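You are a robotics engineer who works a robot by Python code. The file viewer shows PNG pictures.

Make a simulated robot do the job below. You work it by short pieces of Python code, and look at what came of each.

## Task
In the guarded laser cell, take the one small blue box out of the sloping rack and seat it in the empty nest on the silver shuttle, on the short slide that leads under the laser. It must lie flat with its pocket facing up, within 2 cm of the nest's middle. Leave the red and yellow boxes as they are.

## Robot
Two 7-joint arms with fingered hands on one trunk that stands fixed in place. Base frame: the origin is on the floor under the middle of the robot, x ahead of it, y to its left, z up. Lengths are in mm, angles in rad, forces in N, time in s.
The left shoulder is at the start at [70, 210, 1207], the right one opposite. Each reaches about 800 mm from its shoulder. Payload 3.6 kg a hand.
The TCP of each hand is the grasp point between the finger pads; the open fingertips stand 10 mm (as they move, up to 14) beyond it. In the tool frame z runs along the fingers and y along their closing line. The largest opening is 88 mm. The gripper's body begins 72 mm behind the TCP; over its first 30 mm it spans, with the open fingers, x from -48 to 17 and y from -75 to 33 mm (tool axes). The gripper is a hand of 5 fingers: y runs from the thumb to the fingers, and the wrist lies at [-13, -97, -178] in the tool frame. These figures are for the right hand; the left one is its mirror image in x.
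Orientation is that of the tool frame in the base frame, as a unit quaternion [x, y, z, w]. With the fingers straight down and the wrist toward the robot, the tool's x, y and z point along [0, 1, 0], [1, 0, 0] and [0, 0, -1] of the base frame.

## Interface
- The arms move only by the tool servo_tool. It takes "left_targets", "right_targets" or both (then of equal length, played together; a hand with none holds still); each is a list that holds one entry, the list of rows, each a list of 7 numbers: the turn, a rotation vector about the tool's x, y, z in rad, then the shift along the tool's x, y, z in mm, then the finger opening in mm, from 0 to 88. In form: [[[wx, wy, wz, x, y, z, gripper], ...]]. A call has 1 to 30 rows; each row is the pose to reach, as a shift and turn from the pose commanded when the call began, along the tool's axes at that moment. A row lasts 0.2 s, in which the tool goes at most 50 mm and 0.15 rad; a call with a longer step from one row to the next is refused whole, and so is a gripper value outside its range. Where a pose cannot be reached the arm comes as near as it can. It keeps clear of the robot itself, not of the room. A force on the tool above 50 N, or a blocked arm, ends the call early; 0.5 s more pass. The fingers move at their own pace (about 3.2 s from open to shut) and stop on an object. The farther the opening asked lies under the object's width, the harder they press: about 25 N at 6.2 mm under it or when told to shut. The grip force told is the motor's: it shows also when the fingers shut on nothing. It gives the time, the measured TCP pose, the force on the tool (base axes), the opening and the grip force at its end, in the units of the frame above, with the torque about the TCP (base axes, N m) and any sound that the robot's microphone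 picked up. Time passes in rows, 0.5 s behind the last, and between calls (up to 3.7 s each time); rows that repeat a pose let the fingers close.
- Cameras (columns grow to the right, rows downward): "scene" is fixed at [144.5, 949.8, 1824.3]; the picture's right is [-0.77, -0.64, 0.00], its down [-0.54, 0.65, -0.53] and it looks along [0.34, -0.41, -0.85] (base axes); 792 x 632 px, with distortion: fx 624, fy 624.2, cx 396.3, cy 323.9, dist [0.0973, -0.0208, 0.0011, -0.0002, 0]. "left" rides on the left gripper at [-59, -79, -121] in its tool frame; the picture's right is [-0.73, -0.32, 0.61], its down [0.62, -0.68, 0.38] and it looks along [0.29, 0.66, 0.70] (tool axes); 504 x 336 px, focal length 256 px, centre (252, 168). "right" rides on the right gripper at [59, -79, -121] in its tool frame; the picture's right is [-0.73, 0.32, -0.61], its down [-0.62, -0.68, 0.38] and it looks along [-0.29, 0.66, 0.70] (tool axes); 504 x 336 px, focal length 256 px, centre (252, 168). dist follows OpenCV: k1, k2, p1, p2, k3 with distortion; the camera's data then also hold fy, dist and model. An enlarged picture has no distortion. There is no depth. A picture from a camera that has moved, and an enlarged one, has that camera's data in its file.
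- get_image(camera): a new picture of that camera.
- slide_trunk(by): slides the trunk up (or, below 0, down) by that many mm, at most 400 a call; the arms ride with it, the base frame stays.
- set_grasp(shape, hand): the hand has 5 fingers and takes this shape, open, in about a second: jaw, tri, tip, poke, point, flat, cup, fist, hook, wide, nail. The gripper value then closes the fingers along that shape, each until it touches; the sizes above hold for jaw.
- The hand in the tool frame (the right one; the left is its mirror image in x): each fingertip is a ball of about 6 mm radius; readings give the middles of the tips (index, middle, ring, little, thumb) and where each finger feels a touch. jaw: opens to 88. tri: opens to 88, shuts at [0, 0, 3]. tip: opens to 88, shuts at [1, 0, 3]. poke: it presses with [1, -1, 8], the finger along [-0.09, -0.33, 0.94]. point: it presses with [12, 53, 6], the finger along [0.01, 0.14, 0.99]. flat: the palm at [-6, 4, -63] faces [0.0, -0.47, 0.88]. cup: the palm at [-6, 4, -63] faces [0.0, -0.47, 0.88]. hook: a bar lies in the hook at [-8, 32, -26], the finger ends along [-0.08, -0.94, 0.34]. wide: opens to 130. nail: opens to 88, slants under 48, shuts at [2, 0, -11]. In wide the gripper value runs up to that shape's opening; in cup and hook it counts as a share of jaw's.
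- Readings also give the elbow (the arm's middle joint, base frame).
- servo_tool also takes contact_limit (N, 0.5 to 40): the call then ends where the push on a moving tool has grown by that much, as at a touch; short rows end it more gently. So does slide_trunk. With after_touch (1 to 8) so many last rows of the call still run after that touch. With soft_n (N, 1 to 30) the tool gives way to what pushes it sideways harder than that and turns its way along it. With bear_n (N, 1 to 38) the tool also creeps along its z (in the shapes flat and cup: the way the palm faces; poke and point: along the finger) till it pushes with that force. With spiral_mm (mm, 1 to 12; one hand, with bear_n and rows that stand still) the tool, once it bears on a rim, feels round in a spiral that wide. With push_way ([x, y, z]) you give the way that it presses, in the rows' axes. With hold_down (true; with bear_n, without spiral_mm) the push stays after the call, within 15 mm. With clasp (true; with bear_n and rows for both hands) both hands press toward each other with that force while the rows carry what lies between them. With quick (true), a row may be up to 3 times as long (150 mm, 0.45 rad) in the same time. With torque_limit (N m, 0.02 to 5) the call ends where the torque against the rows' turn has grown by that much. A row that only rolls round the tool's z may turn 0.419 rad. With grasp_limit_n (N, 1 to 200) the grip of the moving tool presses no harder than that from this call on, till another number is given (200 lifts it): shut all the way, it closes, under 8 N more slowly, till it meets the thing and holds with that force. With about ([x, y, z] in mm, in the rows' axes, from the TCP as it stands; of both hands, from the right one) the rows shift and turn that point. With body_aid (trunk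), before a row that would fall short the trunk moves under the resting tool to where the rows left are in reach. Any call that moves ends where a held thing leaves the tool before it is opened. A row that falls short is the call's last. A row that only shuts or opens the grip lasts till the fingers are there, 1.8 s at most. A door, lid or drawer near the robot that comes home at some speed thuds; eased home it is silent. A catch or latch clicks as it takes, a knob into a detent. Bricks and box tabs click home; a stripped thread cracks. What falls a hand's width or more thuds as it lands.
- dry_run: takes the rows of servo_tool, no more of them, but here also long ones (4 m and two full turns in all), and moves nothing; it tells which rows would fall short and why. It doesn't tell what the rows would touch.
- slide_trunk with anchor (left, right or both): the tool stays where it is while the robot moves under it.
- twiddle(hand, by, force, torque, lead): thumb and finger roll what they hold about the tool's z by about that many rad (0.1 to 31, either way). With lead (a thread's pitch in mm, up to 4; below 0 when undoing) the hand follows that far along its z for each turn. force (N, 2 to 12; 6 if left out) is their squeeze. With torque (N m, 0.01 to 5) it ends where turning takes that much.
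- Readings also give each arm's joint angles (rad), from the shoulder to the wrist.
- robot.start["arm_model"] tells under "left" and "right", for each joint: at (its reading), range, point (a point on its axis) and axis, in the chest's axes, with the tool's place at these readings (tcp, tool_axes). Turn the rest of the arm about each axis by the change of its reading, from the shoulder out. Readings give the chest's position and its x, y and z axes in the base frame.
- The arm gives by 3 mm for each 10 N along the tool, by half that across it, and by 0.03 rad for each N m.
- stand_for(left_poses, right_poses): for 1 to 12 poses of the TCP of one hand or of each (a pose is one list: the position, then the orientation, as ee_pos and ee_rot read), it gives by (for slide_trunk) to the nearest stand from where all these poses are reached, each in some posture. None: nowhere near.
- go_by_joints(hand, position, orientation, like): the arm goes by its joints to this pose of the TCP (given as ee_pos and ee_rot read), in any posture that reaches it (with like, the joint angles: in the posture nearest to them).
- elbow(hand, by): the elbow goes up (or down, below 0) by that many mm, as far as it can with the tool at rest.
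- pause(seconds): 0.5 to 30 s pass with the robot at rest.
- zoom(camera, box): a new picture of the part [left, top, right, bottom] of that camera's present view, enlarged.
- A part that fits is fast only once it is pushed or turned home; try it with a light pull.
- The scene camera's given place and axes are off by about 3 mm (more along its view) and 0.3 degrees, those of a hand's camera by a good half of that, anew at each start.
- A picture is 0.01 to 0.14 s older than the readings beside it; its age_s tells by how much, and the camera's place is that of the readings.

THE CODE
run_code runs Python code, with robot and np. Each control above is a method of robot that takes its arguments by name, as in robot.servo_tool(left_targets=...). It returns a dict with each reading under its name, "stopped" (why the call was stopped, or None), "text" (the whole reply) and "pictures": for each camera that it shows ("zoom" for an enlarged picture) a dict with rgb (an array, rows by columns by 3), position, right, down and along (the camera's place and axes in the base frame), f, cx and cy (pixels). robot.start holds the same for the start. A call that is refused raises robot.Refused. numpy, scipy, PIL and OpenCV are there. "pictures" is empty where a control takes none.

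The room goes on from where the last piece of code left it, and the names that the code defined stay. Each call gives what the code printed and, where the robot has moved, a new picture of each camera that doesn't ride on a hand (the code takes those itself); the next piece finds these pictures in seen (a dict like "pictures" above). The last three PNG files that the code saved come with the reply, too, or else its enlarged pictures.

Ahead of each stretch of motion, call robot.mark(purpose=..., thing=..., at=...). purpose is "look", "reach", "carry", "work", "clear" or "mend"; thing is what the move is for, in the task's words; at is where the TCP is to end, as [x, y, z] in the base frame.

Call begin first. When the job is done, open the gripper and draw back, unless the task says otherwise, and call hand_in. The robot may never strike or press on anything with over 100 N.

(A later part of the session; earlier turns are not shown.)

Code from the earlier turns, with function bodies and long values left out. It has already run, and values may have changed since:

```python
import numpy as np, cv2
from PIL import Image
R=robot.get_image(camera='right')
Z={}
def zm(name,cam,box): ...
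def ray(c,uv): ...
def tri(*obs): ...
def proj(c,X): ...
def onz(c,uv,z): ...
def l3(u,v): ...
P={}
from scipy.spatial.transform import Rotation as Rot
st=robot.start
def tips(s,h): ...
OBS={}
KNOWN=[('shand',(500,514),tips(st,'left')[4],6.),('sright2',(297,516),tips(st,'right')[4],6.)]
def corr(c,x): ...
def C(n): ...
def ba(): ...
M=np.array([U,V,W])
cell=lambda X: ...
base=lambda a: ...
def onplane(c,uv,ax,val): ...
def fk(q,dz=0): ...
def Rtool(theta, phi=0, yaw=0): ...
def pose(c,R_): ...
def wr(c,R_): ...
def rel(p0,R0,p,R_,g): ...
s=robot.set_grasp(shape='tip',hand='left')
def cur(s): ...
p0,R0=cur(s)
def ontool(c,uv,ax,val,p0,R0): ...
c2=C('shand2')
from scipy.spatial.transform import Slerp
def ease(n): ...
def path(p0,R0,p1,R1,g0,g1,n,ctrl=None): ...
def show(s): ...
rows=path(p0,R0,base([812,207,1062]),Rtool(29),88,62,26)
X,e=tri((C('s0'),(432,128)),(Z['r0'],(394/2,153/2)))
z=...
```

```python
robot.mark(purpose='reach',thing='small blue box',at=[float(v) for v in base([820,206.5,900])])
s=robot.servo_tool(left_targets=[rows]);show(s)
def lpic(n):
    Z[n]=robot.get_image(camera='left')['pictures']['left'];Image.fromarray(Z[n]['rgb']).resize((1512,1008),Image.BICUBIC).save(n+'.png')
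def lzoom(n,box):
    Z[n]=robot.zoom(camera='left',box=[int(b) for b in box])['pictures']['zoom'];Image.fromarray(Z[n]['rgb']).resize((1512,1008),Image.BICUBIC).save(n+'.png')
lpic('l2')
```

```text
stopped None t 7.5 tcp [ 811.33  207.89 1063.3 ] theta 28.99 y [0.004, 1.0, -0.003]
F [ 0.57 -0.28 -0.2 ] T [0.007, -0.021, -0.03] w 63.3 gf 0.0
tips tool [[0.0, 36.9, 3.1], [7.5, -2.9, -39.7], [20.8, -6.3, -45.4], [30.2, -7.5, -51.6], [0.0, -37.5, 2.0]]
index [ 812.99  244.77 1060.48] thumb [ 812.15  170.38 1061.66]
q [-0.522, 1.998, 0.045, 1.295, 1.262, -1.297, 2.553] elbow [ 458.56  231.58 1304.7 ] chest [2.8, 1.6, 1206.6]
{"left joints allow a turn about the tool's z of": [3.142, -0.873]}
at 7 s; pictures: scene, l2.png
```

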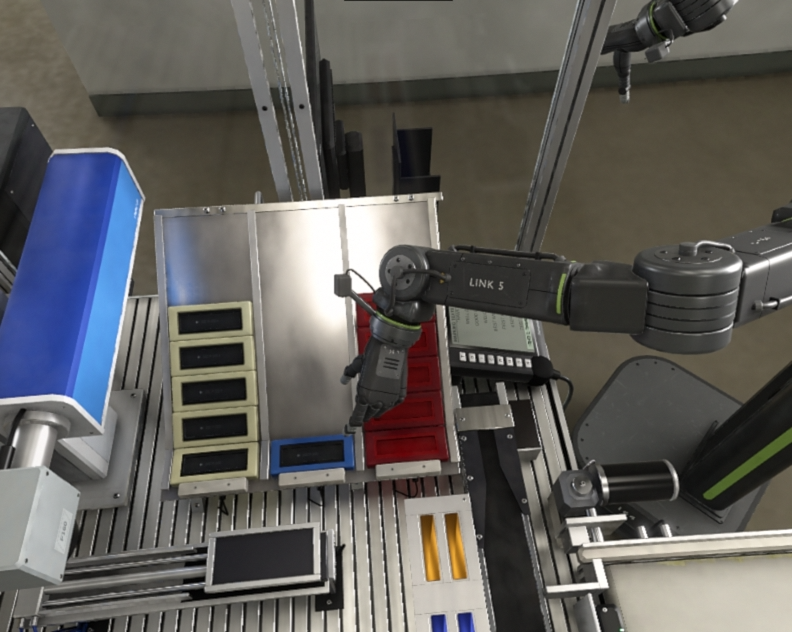

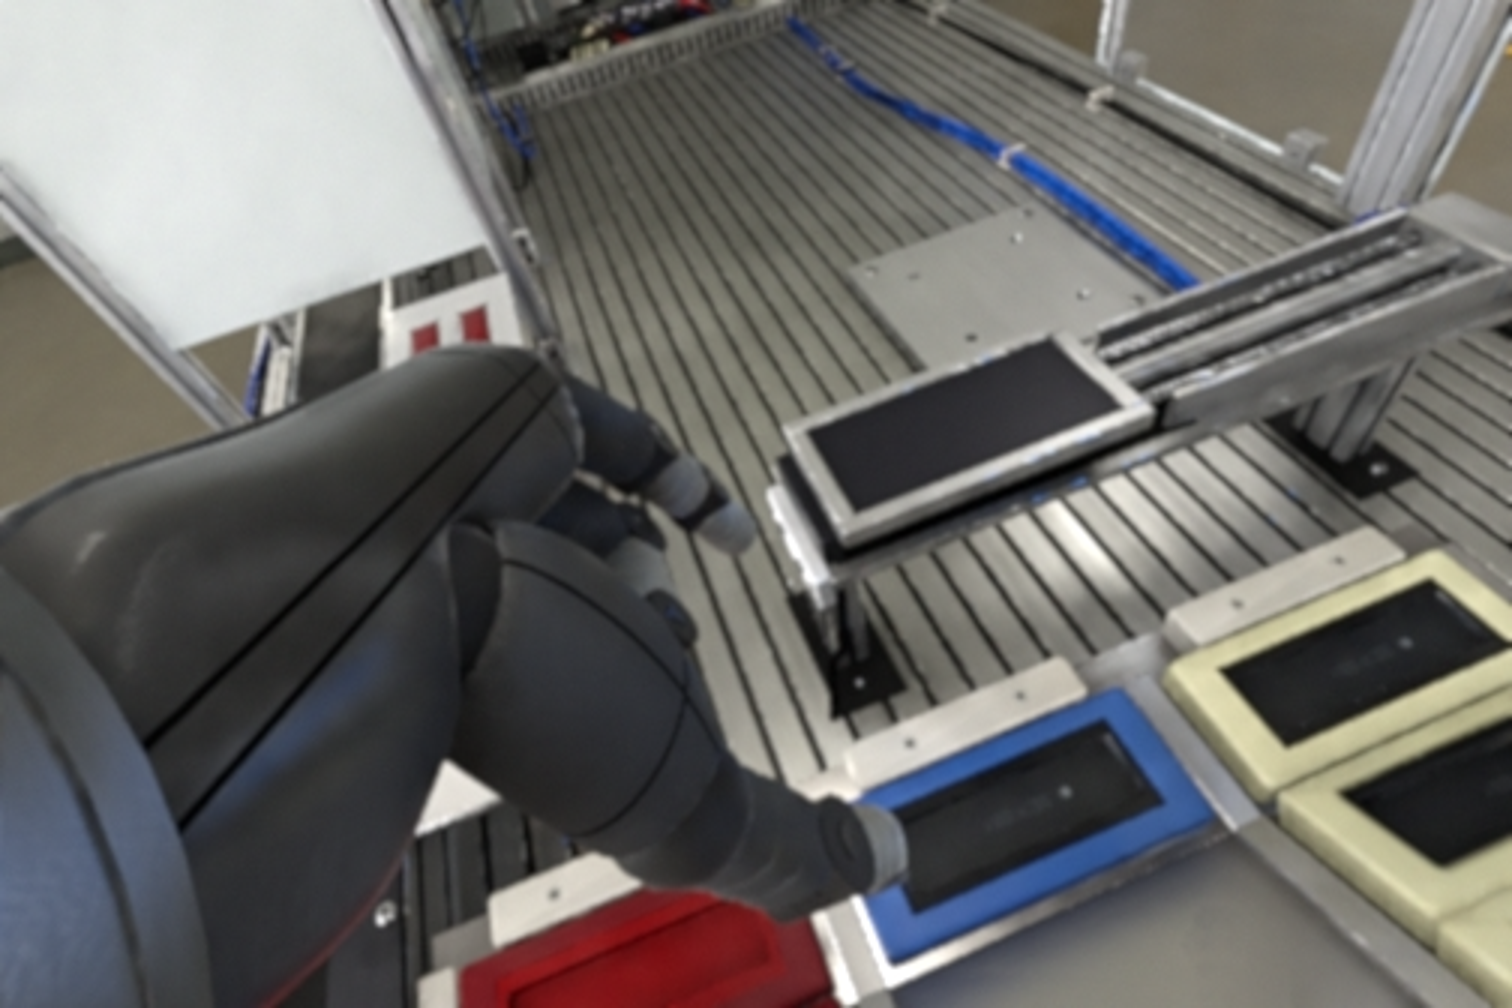

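```python
S2=s
lzoom('l2box',[270,205,430,335])
lzoom('l2nest',[245,100,405,210])
zm('s2hand','scene',[305,345,440,453]);
```

```text
s2hand (632, 792, 3) {'position': array([ 144.5,  949.8, 1824.3]), 'right': array([-0.77, -0.64,  0.  ]), 'down': array([-0.54,  0.65, -0.53]), 'along': array([ 0.34, -0.41, -0.85]), 'f': 3668.1, 'cx': 535.3, 'cy': -123.2, 'age_s': 0.08}
at 7 s; pictures: l2box.png, l2nest.png, s2hand.png
```

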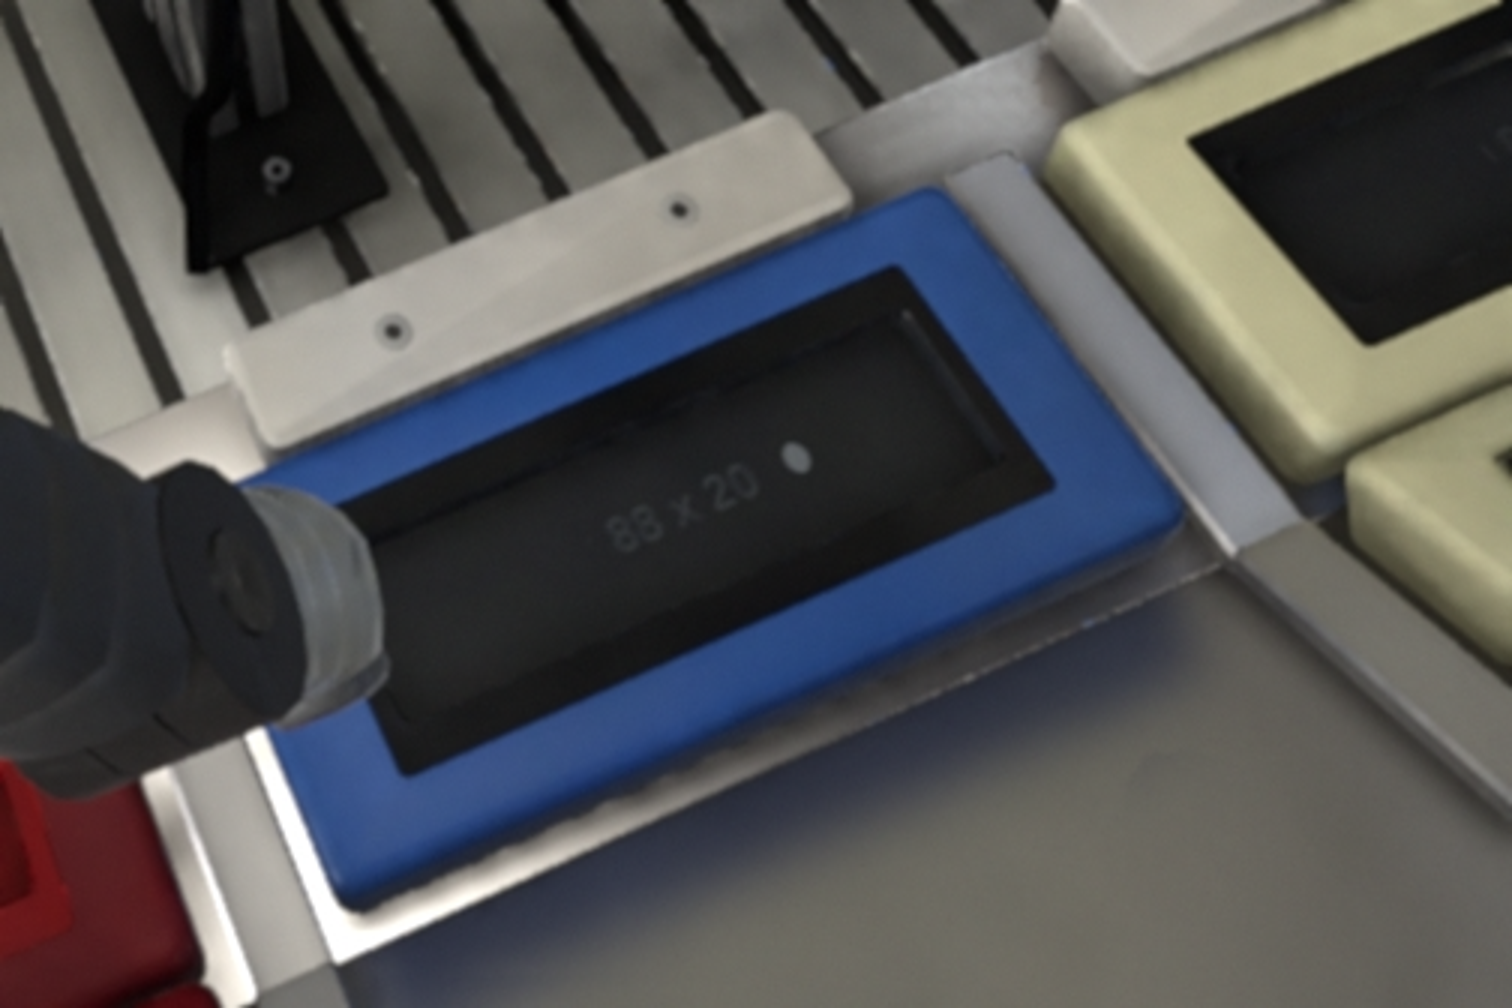

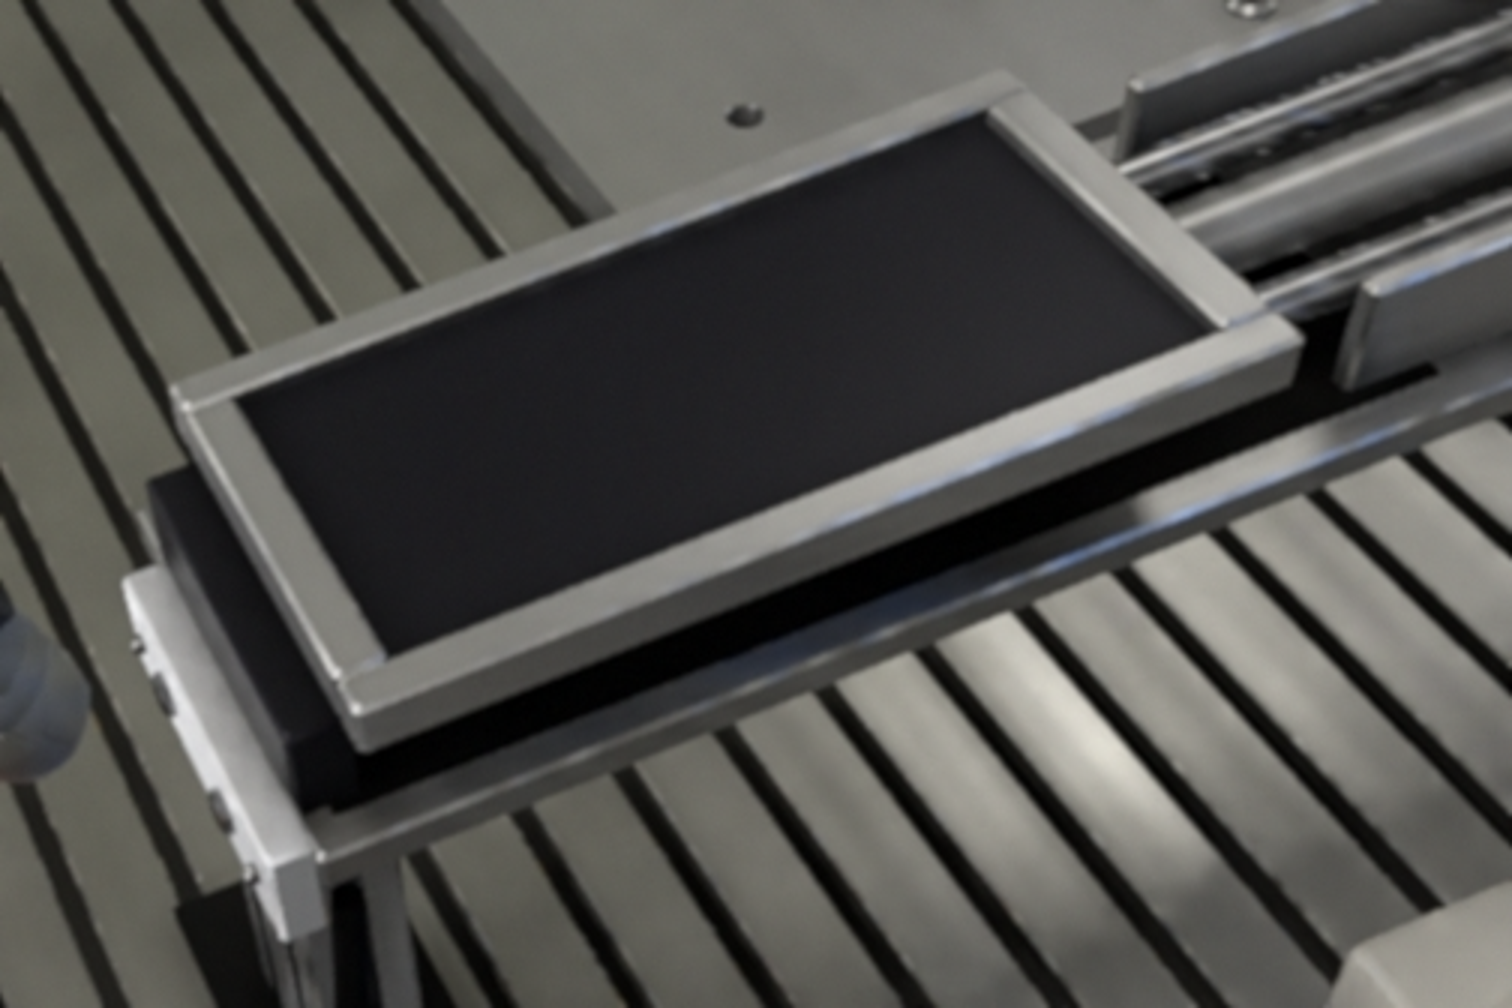

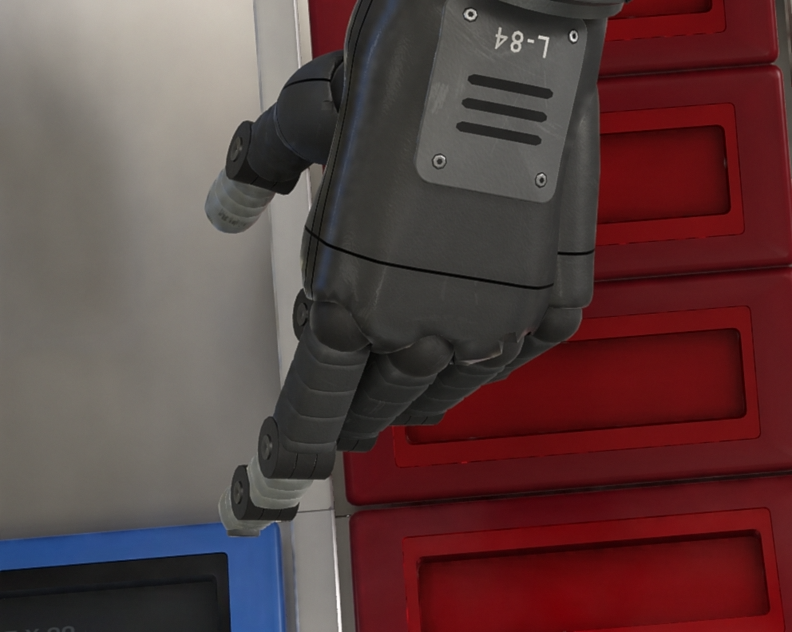

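```python
for k,uv in {'blk_TL':(1057,486),'blk_TR':(406,778),'blk_BL':(897,263),'dot':(797,458),'scrL':(680,210),'scrR':(393,331)}.items(): OBS[k].append(('l2box',l3(*uv)))
OBS['n_farrear']=[('snest',(119,198)),('lslide',l3(604,888)),('l2nest',l3(1226,326))]
OBS['n_nearrear']=[('snest',(573,158)),('l2nest',l3(388,657))]
OBS['n_nearfront']=[('snest',(577,373)),('l2nest',l3(234,396))]
OBS['n_farfront']=[('snest',(106,416)),('l2nest',l3(993,107))]
T=tips(S2,'left');print(proj(C('s2hand'),T[0]),proj(C('s2hand'),T[4]))
KNOWN+= [('s2hand',(231,207),T[4],4.),('s2hand',(246,508),T[0],4.)]
ba()
for k in OBS:
    if k[0] in 'bdn' or k.startswith('scr'): print(k,cell(P[k]))
X,e=tri((C('sbox'),(655,186)),(C('l2box'),l3(345,962)));print('floor kink',cell(X),e)
X,e=tri((C('sbox'),(128,229)),(C('l2box'),l3(1218,568)));print('floor kink',cell(X),e)
X,e=tri((C('send'),(301,88)),(C('l2nest'),l3(308,850)));print('end plate',cell(X),e)
```

```text
[248.71 513.51] [237.36 211.98]
cost 10.990166482963263 47 scene [ 0.29 -0.42 -0.37] [-1.63  0.5   6.  ] left [-0.04 -0.02 -0.04] [ 0.95 -0.93  2.84]
blk_TL [520.87 786.95 900.68] [0.73 0.79 1.49]
blk_TR [451.82 717.65 901.36] [0.49 0.55 1.38]
blk_BR [426.99 742.45 900.95] [0.55 0.69 1.4 ]
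blk_BL [496.05 811.92 900.56] [0.67 0.85 1.47]
dot [488.98 779.65 896.81] [0.63 0.75 1.46]
scrL [465.4  808.31 902.74] [0.59 0.82 1.42]
scrR [431.42 774.47 902.88] [0.49 0.7  1.38]
k1 [511.31 350.25 880.81] [1.14 0.81 1.95]
k4 [473.76 316.37 867.46] [1.13 0.91 2.17]
k8 [423.16 271.73 850.72] [1.12 1.15 2.61]
kT [403.75 469.53 880.68] [0.62 0.48 1.61]
kC [366.54 435.58 866.97] [0.59 0.51 1.74]
kM [316.55 390.34 849.3 ] [0.57 0.6  1.95]
sc1 [506.81 379.04 884.76] [1.06 0.72 1.85]
sc2 [395.39 278.2  843.8 ] [1.01 1.11 2.65]
sc3 [320.75 360.96 842.85] [0.63 0.69 2.13]
sc4 [432.06 462.26 884.  ] [0.7  0.5  1.63]
b1 [ 596.17  379.71 1067.35] [2.19 1.22 1.91]
b2 [ 613.38  397.23 1067.52] [2.19 1.23 1.9 ]
b3 [ 810.32  595.01 1068.26] [2.57 1.48 2.13]
b4 [ 828.95  612.89 1067.48] [2.65 1.51 2.17]
n_farrear [477.36 939.56 940.81] [0.79 1.18 1.36]
n_nearrear [384.25 846.54 940.88] [0.55 0.88 1.31]
n_nearfront [342.24 888.82 939.79] [0.59 0.99 1.32]
n_farfront [435.71 981.9  939.96] [0.79 1.3  1.38]
blk_TL [924.77 188.15 900.68]
blk_TR [826.94 187.97 901.36]
blk_BR [826.92 223.06 900.95]
blk_BL [924.87 223.36 900.56]
dot [897.05 205.54 896.81]
scrL [900.65 242.47 902.74]
scrR [852.69 242.57 902.88]
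b1 [ 690.05 -153.06 1067.35]
b2 [ 714.61 -152.84 1067.52]
b3 [ 993.72 -152.25 1068.26]
b4 [1019.54 -152.78 1067.48]
n_farrear [1001.91  326.83  940.81]
n_nearrear [870.3  326.88 940.88]
n_nearfront [870.49 386.49 939.79]
n_farfront [1002.4   386.21  939.96]
floor kink [811.2  174.15 886.2 ] [0.4, 0.4]
floor kink [942.72 173.87 885.91] [0.0, 0.0]
end plate [853.79 323.05 909.52] [0.8, 0.8]
at 7 s; pictures: none, as the robot has not moved
```

```python
s=robot.slide_trunk(by=-115);show(s);S3=s
lpic('l3')
zm('s3hand','scene',[300,400,410,488]);
T=tips(s,'left');print(proj(C('s3hand'),T[0]),proj(C('s3hand'),T[4]))
```

```text
stopped None t 9.4 tcp [809.85 207.96 948.5 ] theta 28.99 y [0.004, 1.0, -0.003]
F [ 0.21 -0.21 -0.5 ] T [0.0, 0.0, 0.05] w 63.3 gf 0.0
tips tool [[0.0, 36.9, 3.1], [7.5, -2.9, -39.7], [20.8, -6.3, -45.4], [30.2, -7.5, -51.6], [0.0, -37.5, 2.0]]
index [811.5  244.85 945.68] thumb [810.67 170.45 946.86]
q [-0.524, 2.014, 0.026, 1.295, 1.281, -1.281, 2.559] elbow [ 458.77  233.06 1192.2 ] chest [1.5, 2.8, 1091.3]
{}
s3hand (632, 792, 3) {'position': array([ 144.5,  949.8, 1824.3]), 'right': array([-0.77, -0.64,  0.  ]), 'down': array([-0.54,  0.65, -0.53]), 'along': array([ 0.34, -0.41, -0.85]), 'f': 4511.4, 'cx': 693.1, 'cy': -546.4, 'age_s': 0.095}
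[385.54 458.69] [371.26 116.05]
at 9 s; pictures: scene, l3.png, s3hand.png
```

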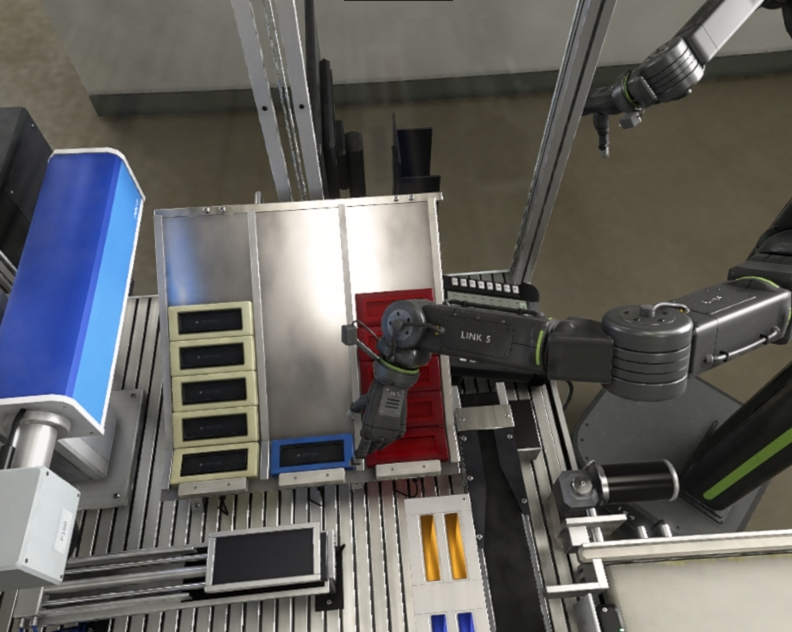

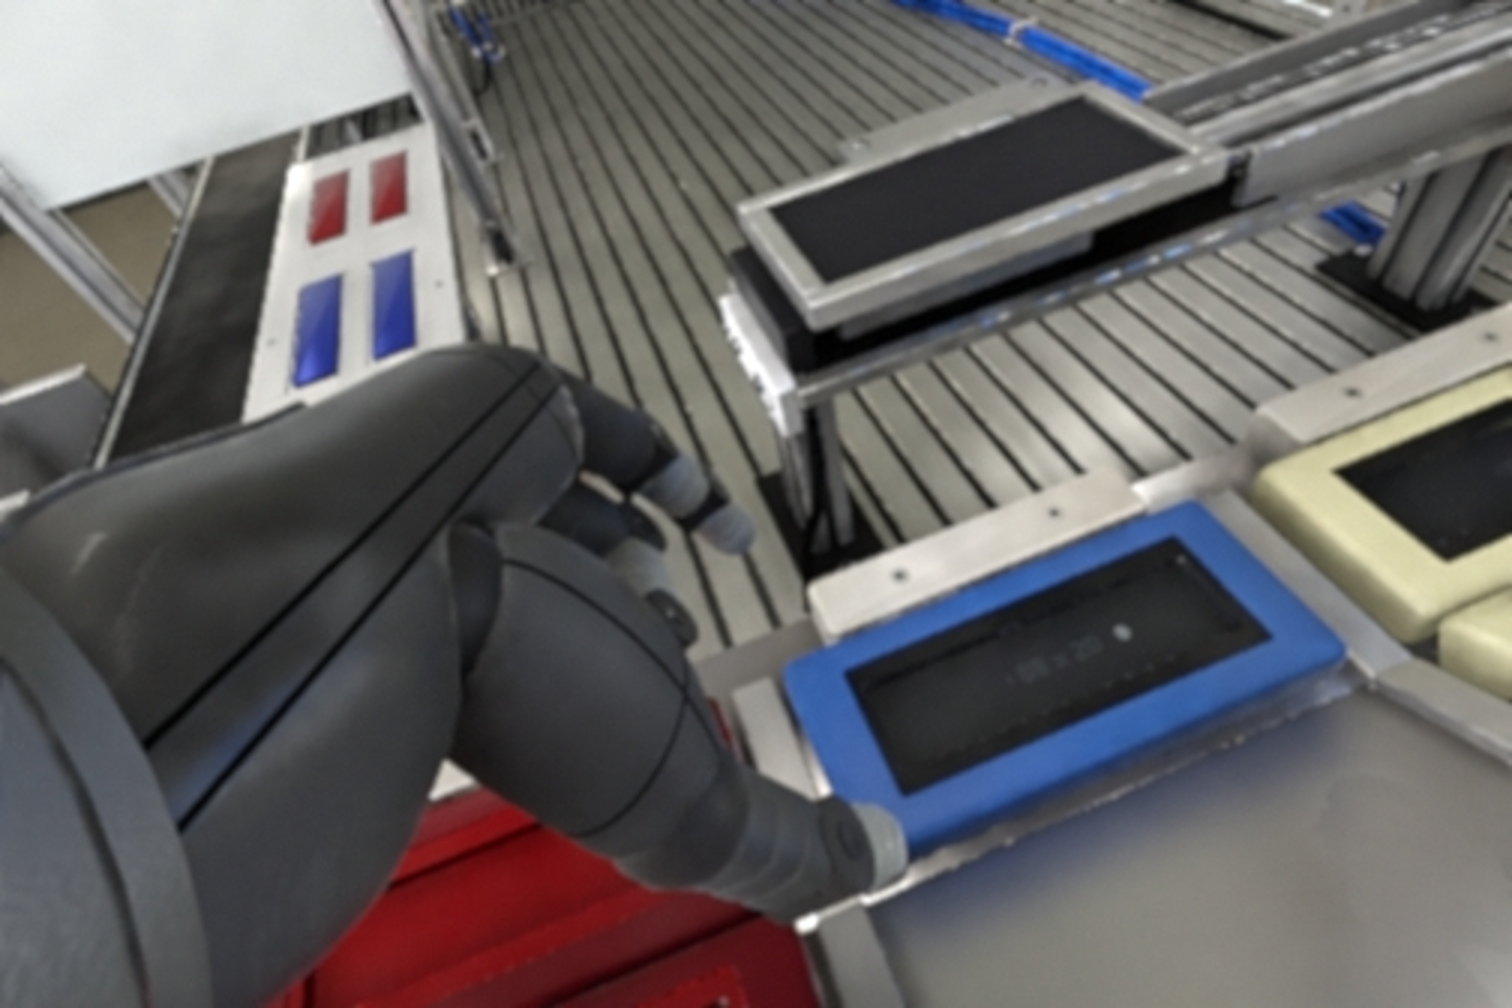

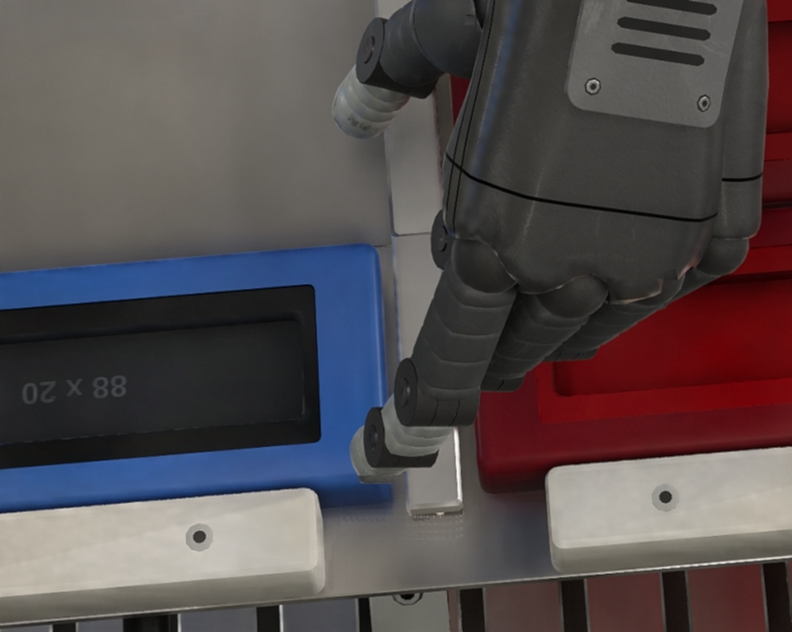

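```python
lzoom('l3box',[235,150,465,305])
c=C('l3box')
for k in ['blk_TL','blk_TR','blk_BR','blk_BL','dot','scrL','scrR']: print(k,(proj(c,P[k])+.5)*3-.5)
print([(proj(c,T[i])+.5)*3-.5 for i in (0,4)])
im=Image.fromarray(Z['s3hand']['rgb']).crop((280,0,480,632)).resize((500,1580),Image.BICUBIC);im.save('a.png')
for k in ['blk_TR','blk_BR','scrR']: print(k,proj(C('s3hand'),P[k]))
```

```text
blk_TL [1242.26  414.4 ]
blk_TR [437.13 761.41]
blk_BR [304.38 487.19]
blk_BL [1025.96  188.88]
dot [913.74 401.23]
scrL [765.19 141.95]
scrR [427.89 276.57]
[array([ 51.76, 176.34]), array([327.98, 853.27])]
blk_TR [313.16 283.89]
blk_BR [320.32 440.08]
scrR [200.32 536.62]
at 9 s; pictures: l3box.png, a.png
```

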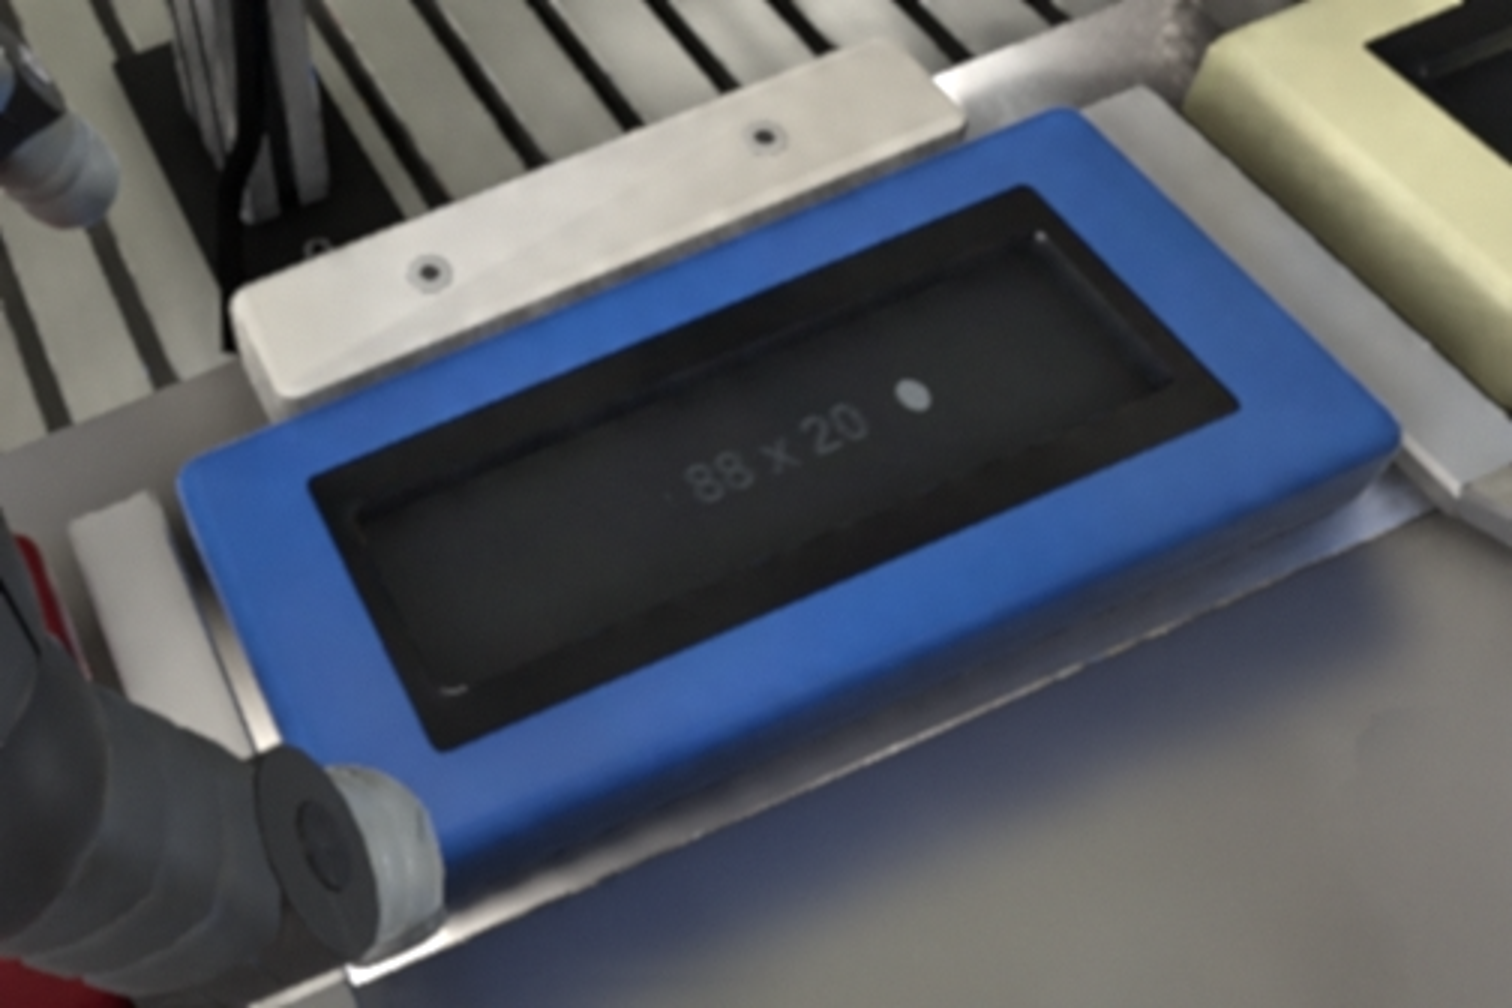

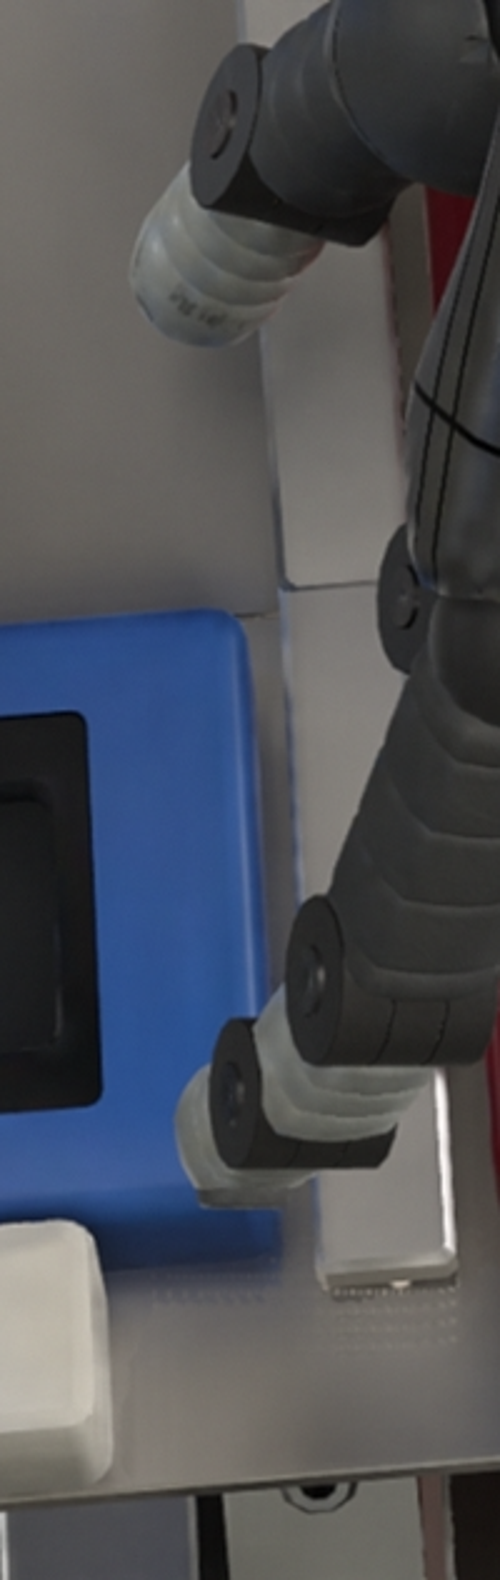

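```python
p0,R0=cur(s)
d=base([8,0.3,-50.5])
rows=path(p0,R0,p0+d,R0,62,62,12,ctrl=[p0+base([8,0.3,-22])])
print(robot.dry_run(left_targets=[rows])['text'])
s=robot.servo_tool(left_targets=[rows],contact_limit=3);show(s);S4=s
lzoom('l4',[170,130,400,330])
zm('s4hand','scene',[300,400,410,488]);
T=tips(s,'left');print(proj(C('s4hand'),T[0]),proj(C('s4hand'),T[4]))
```

```text
every row is in reach
left fingertips at the last pose, as now bent (base frame): [[408.0, 754.0, 895.0], [417.0, 706.0, 930.0], [408.0, 694.0, 928.0], [401.0, 686.0, 928.0], [460.0, 700.0, 896.0]]
stopped None t 12.5 tcp [820.31 208.53 898.1 ] theta 28.95 y [0.0045, 1.0, -0.0047]
F [0.07 1.06 2.3 ] T [-0.099, -0.028, 0.0] w 62.4 gf 0.1
tips tool [[0.0, 36.9, 3.1], [7.5, -2.9, -39.7], [20.8, -6.3, -45.4], [30.2, -7.5, -51.6], [-1.4, -37.1, 2.6]]
index [821.98 245.41 895.21] thumb [822.63 171.41 896.68]
q [-0.738, 2.044, 0.054, 1.227, 1.332, -1.145, 2.63] elbow [ 475.03  212.84 1175.8 ] chest [1.3, 2.6, 1091.8]
{'left_touch': [None, None, None, None, [3.7, -39.9, 9.0]], "left joints allow a turn about the tool's z of": [1.92, -0.698]}
s4hand (632, 792, 3) {'position': array([ 144.5,  949.8, 1824.3]), 'right': array([-0.77, -0.64,  0.  ]), 'down': array([-0.54,  0.65, -0.53]), 'along': array([ 0.34, -0.41, -0.85]), 'f': 4511.4, 'cx': 693.1, 'cy': -546.4, 'age_s': 0.069}
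[350.32 549.4 ] [331.25 219.41]
at 13 s; pictures: scene, l4.png, s4hand.png
```

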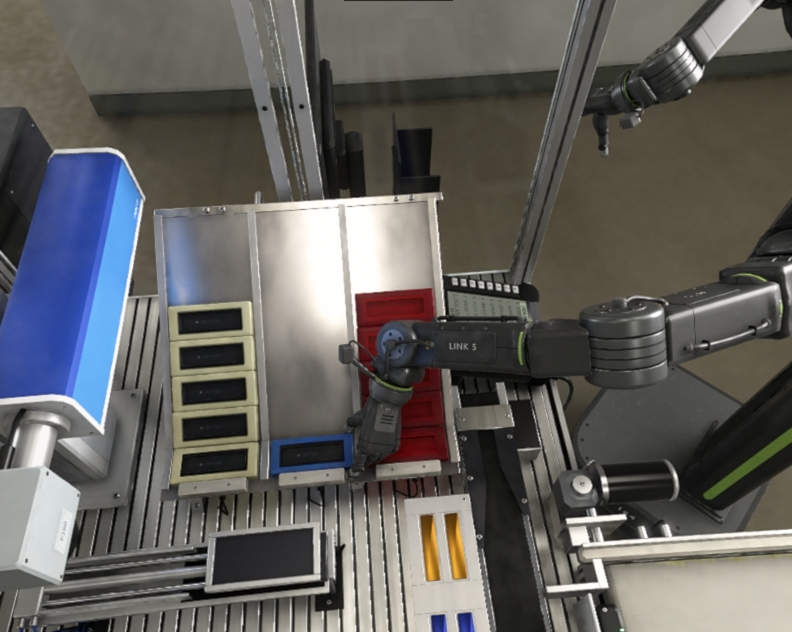

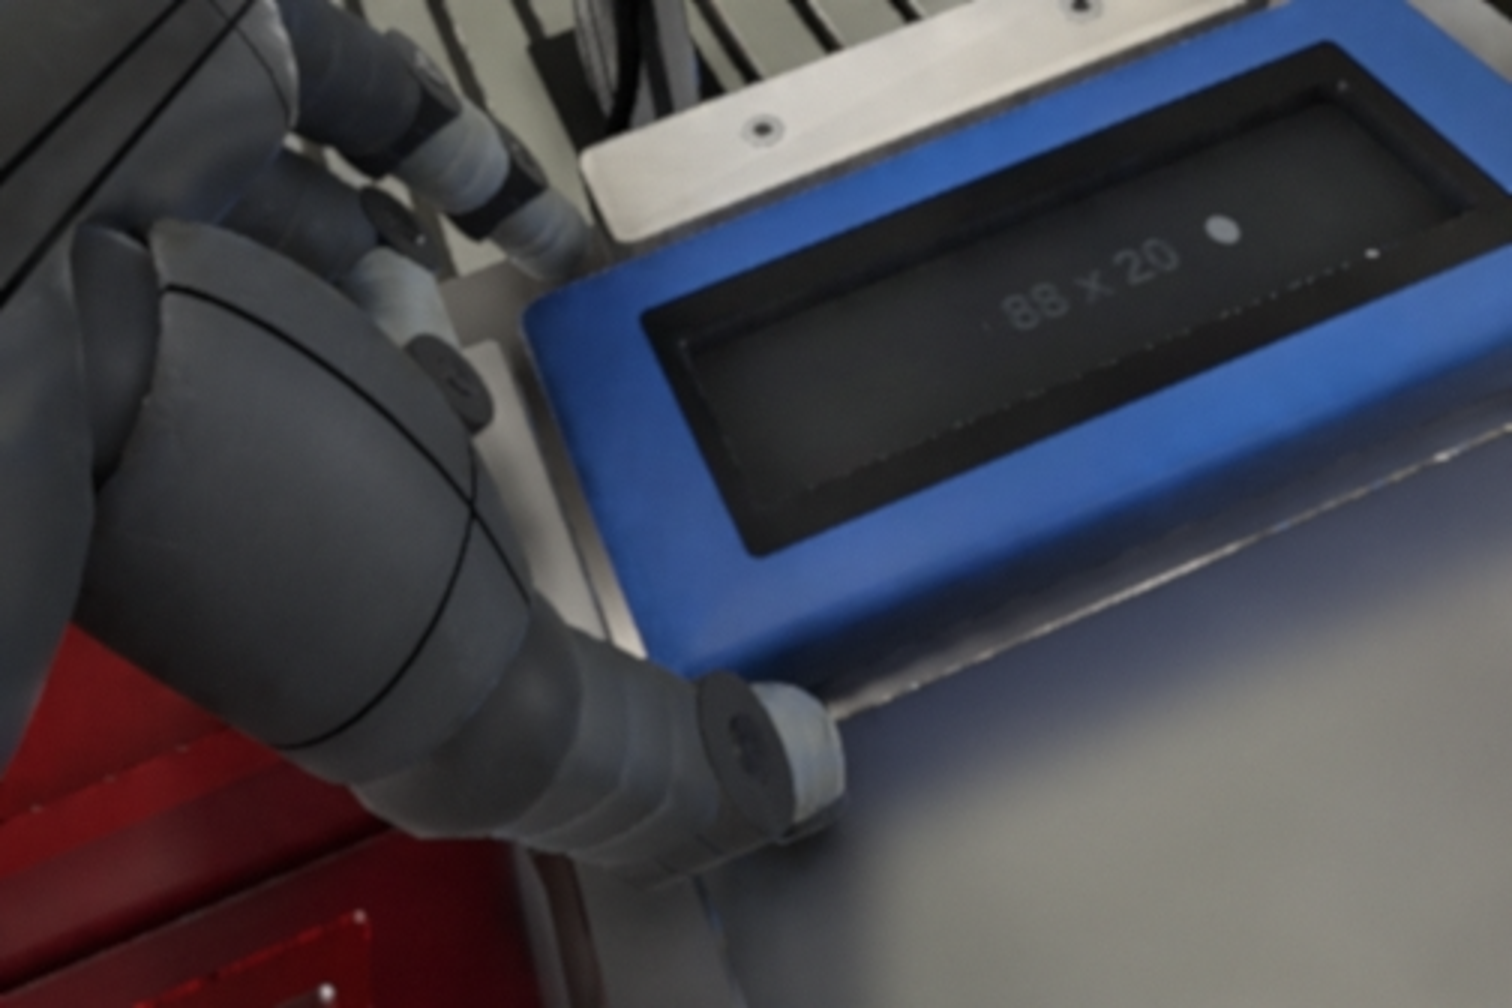

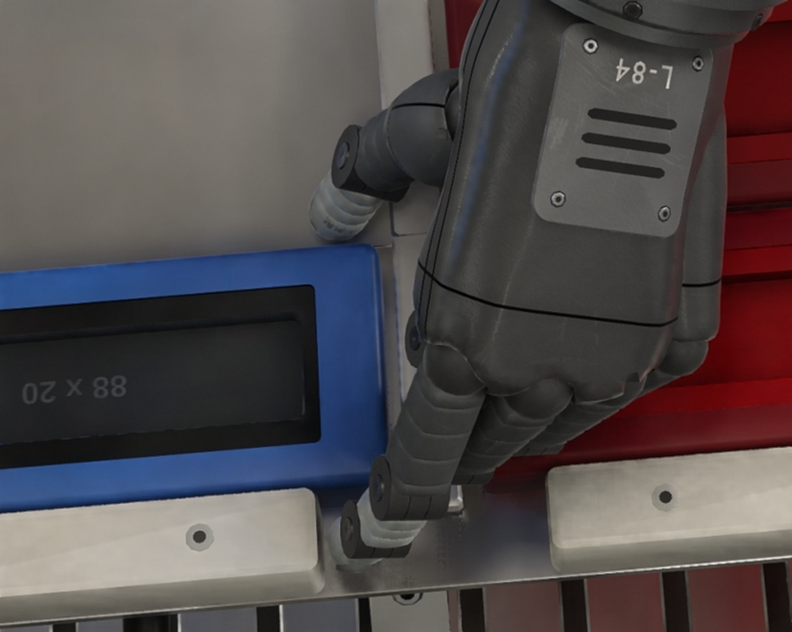

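```python
p0,R0=cur(s)
d=base([0,-1.8,-0.5])
rows=[rel(p0,R0,p0+d*u,R0,g) for u,g in ((0.2,57),(0.7,52),(1,46),(1,0),(1,0),(1,0))]
s=robot.servo_tool(left_targets=[rows],grasp_limit_n=16);show(s);S5=s
lzoom('l5',[170,130,400,330])
zm('s5hand','scene',[300,400,410,488]);
```

```text
stopped None t 14.9 tcp [820.81 206.19 897.2 ] theta 28.99 y [0.004, 1.0, -0.003]
F [-0.57  1.27 -0.2 ] T [-0.035, 0.007, -0.02] w 48.4 gf 15.8
tips tool [[-1.5, 29.4, 2.9], [6.3, -1.4, -48.5], [20.7, -4.8, -54.1], [31.1, -5.4, -59.0], [-1.2, -32.1, 2.6]]
index [823.65 235.58 895.3 ] thumb [822.99 174.08 895.6 ]
q [-0.75, 2.047, 0.061, 1.223, 1.335, -1.143, 2.63] elbow [ 474.12  205.56 1175.9 ] chest [1.5, 2.7, 1091.7]
{'left_mean force': [-0.29, 0.58, 0.53], 'left_touch': [[-1.2, 27.2, 2.4], None, None, None, [0.2, -29.4, 2.9]], 'right_mean force': [0.04, 0.15, 0.04], "left joints allow a turn about the tool's z of": [1.92, -0.698]}
s5hand (632, 792, 3) {'position': array([ 144.5,  949.8, 1824.3]), 'right': array([-0.77, -0.64,  0.  ]), 'down': array([-0.54,  0.65, -0.53]), 'along': array([ 0.34, -0.41, -0.85]), 'f': 4511.4, 'cx': 693.1, 'cy': -546.4, 'age_s': 0.067}
at 15 s; pictures: scene, l5.png, s5hand.png
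```

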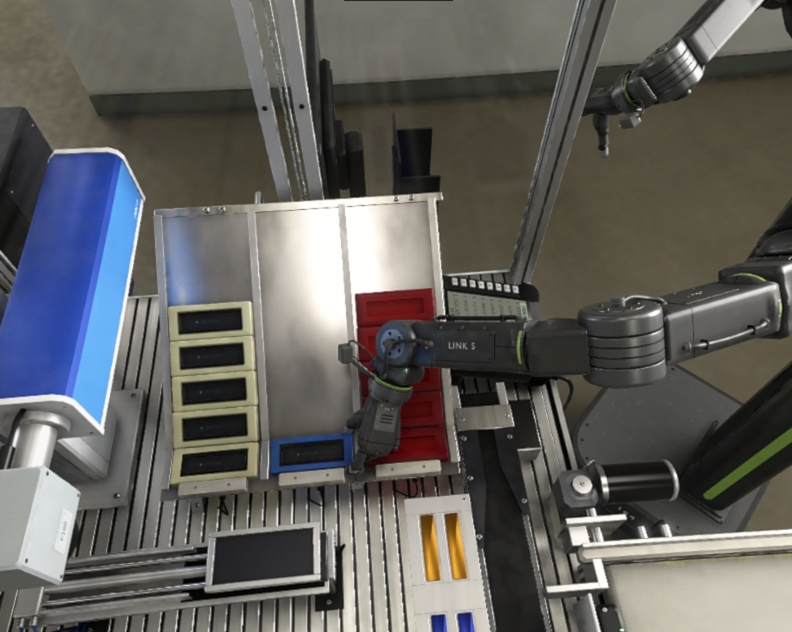

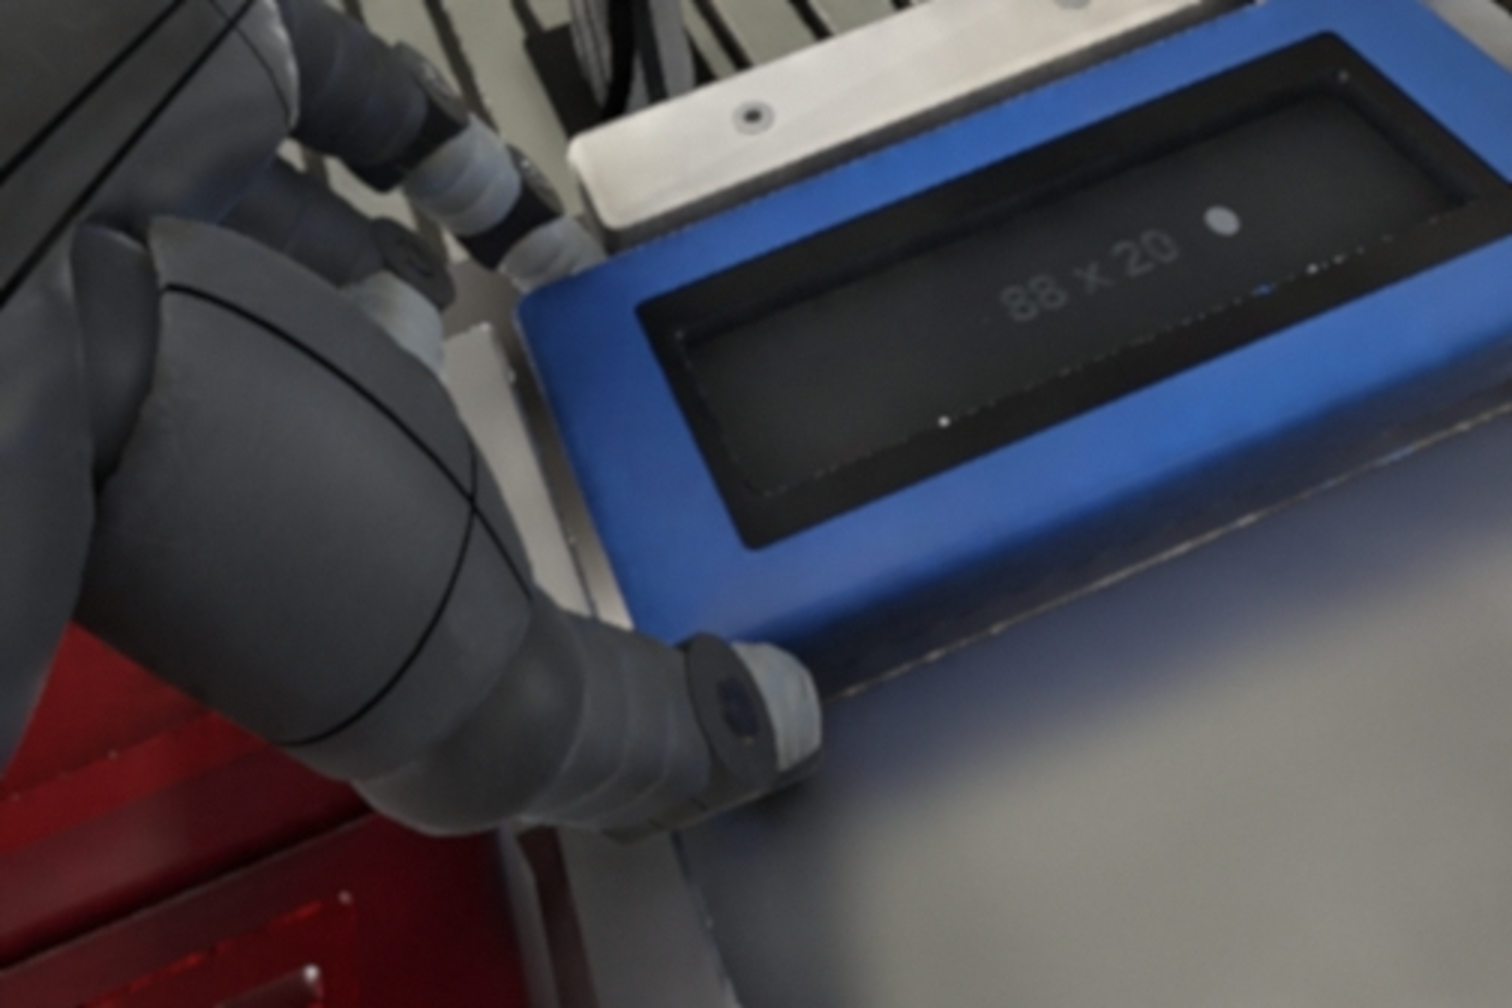

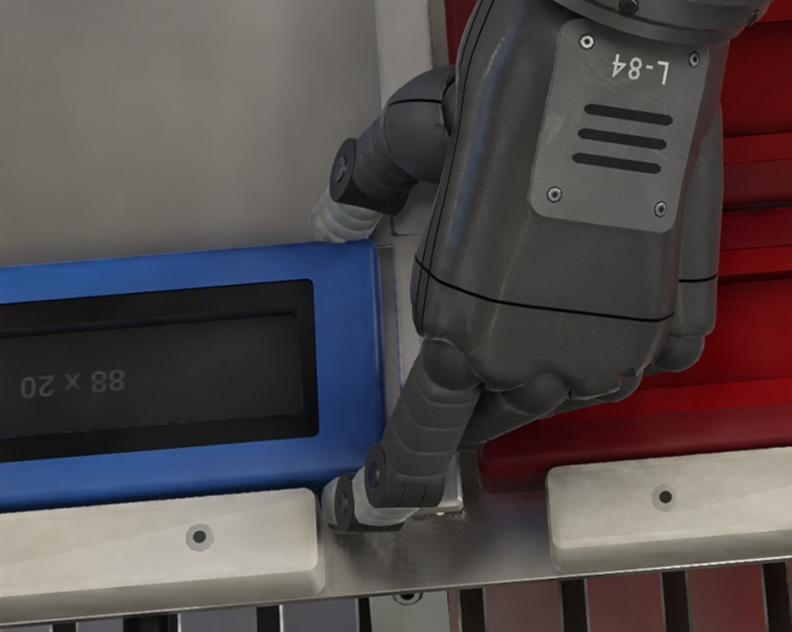

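```python
robot.mark(purpose='carry',thing='small blue box',at=[float(v) for v in base([881,357.5,948.5])])
p0,R0=cur(s)
rows=path(p0,R0,p0+base([0,-0.5,28]),R0,0,0,7)
s=robot.servo_tool(left_targets=[rows]);show(s);S6=s
lzoom('l6',[220,130,480,330])
zm('s6','scene',[255,390,400,506]);
```

```text
stopped None t 17.0 tcp [819.18 205.56 924.8 ] theta 28.75 y [0.0041, 1.0, -0.0033]
F [-0.07  1.06 -0.2 ] T [-0.049, 0.021, -0.01] w 48.4 gf 15.7
tips tool [[-0.3, 29.7, 3.5], [7.1, -1.3, -49.4], [21.4, -4.1, -55.2], [31.1, -5.4, -59.0], [0.1, -31.9, 2.8]]
index [821.25 235.24 921.78] thumb [820.31 173.64 922.4 ]
q [-0.654, 2.051, 0.04, 1.237, 1.337, -1.197, 2.585] elbow [ 467.68  213.12 1186.7 ] chest [1.8, 2.9, 1091.7]
{'left_touch': [[0.7, 27.1, 2.7], None, None, None, [0.0, -27.3, 3.2]], "left joints allow a turn about the tool's z of": [3.316, -0.698]}
s6 (632, 792, 3) {'position': array([ 144.5,  949.8, 1824.3]), 'right': array([-0.77, -0.64,  0.  ]), 'down': array([-0.54,  0.65, -0.53]), 'along': array([ 0.34, -0.41, -0.85]), 'f': 3430.0, 'cx': 771.7, 'cy': -360.3, 'age_s': 0.098}
at 17 s; pictures: scene, l6.png, s6.png
```

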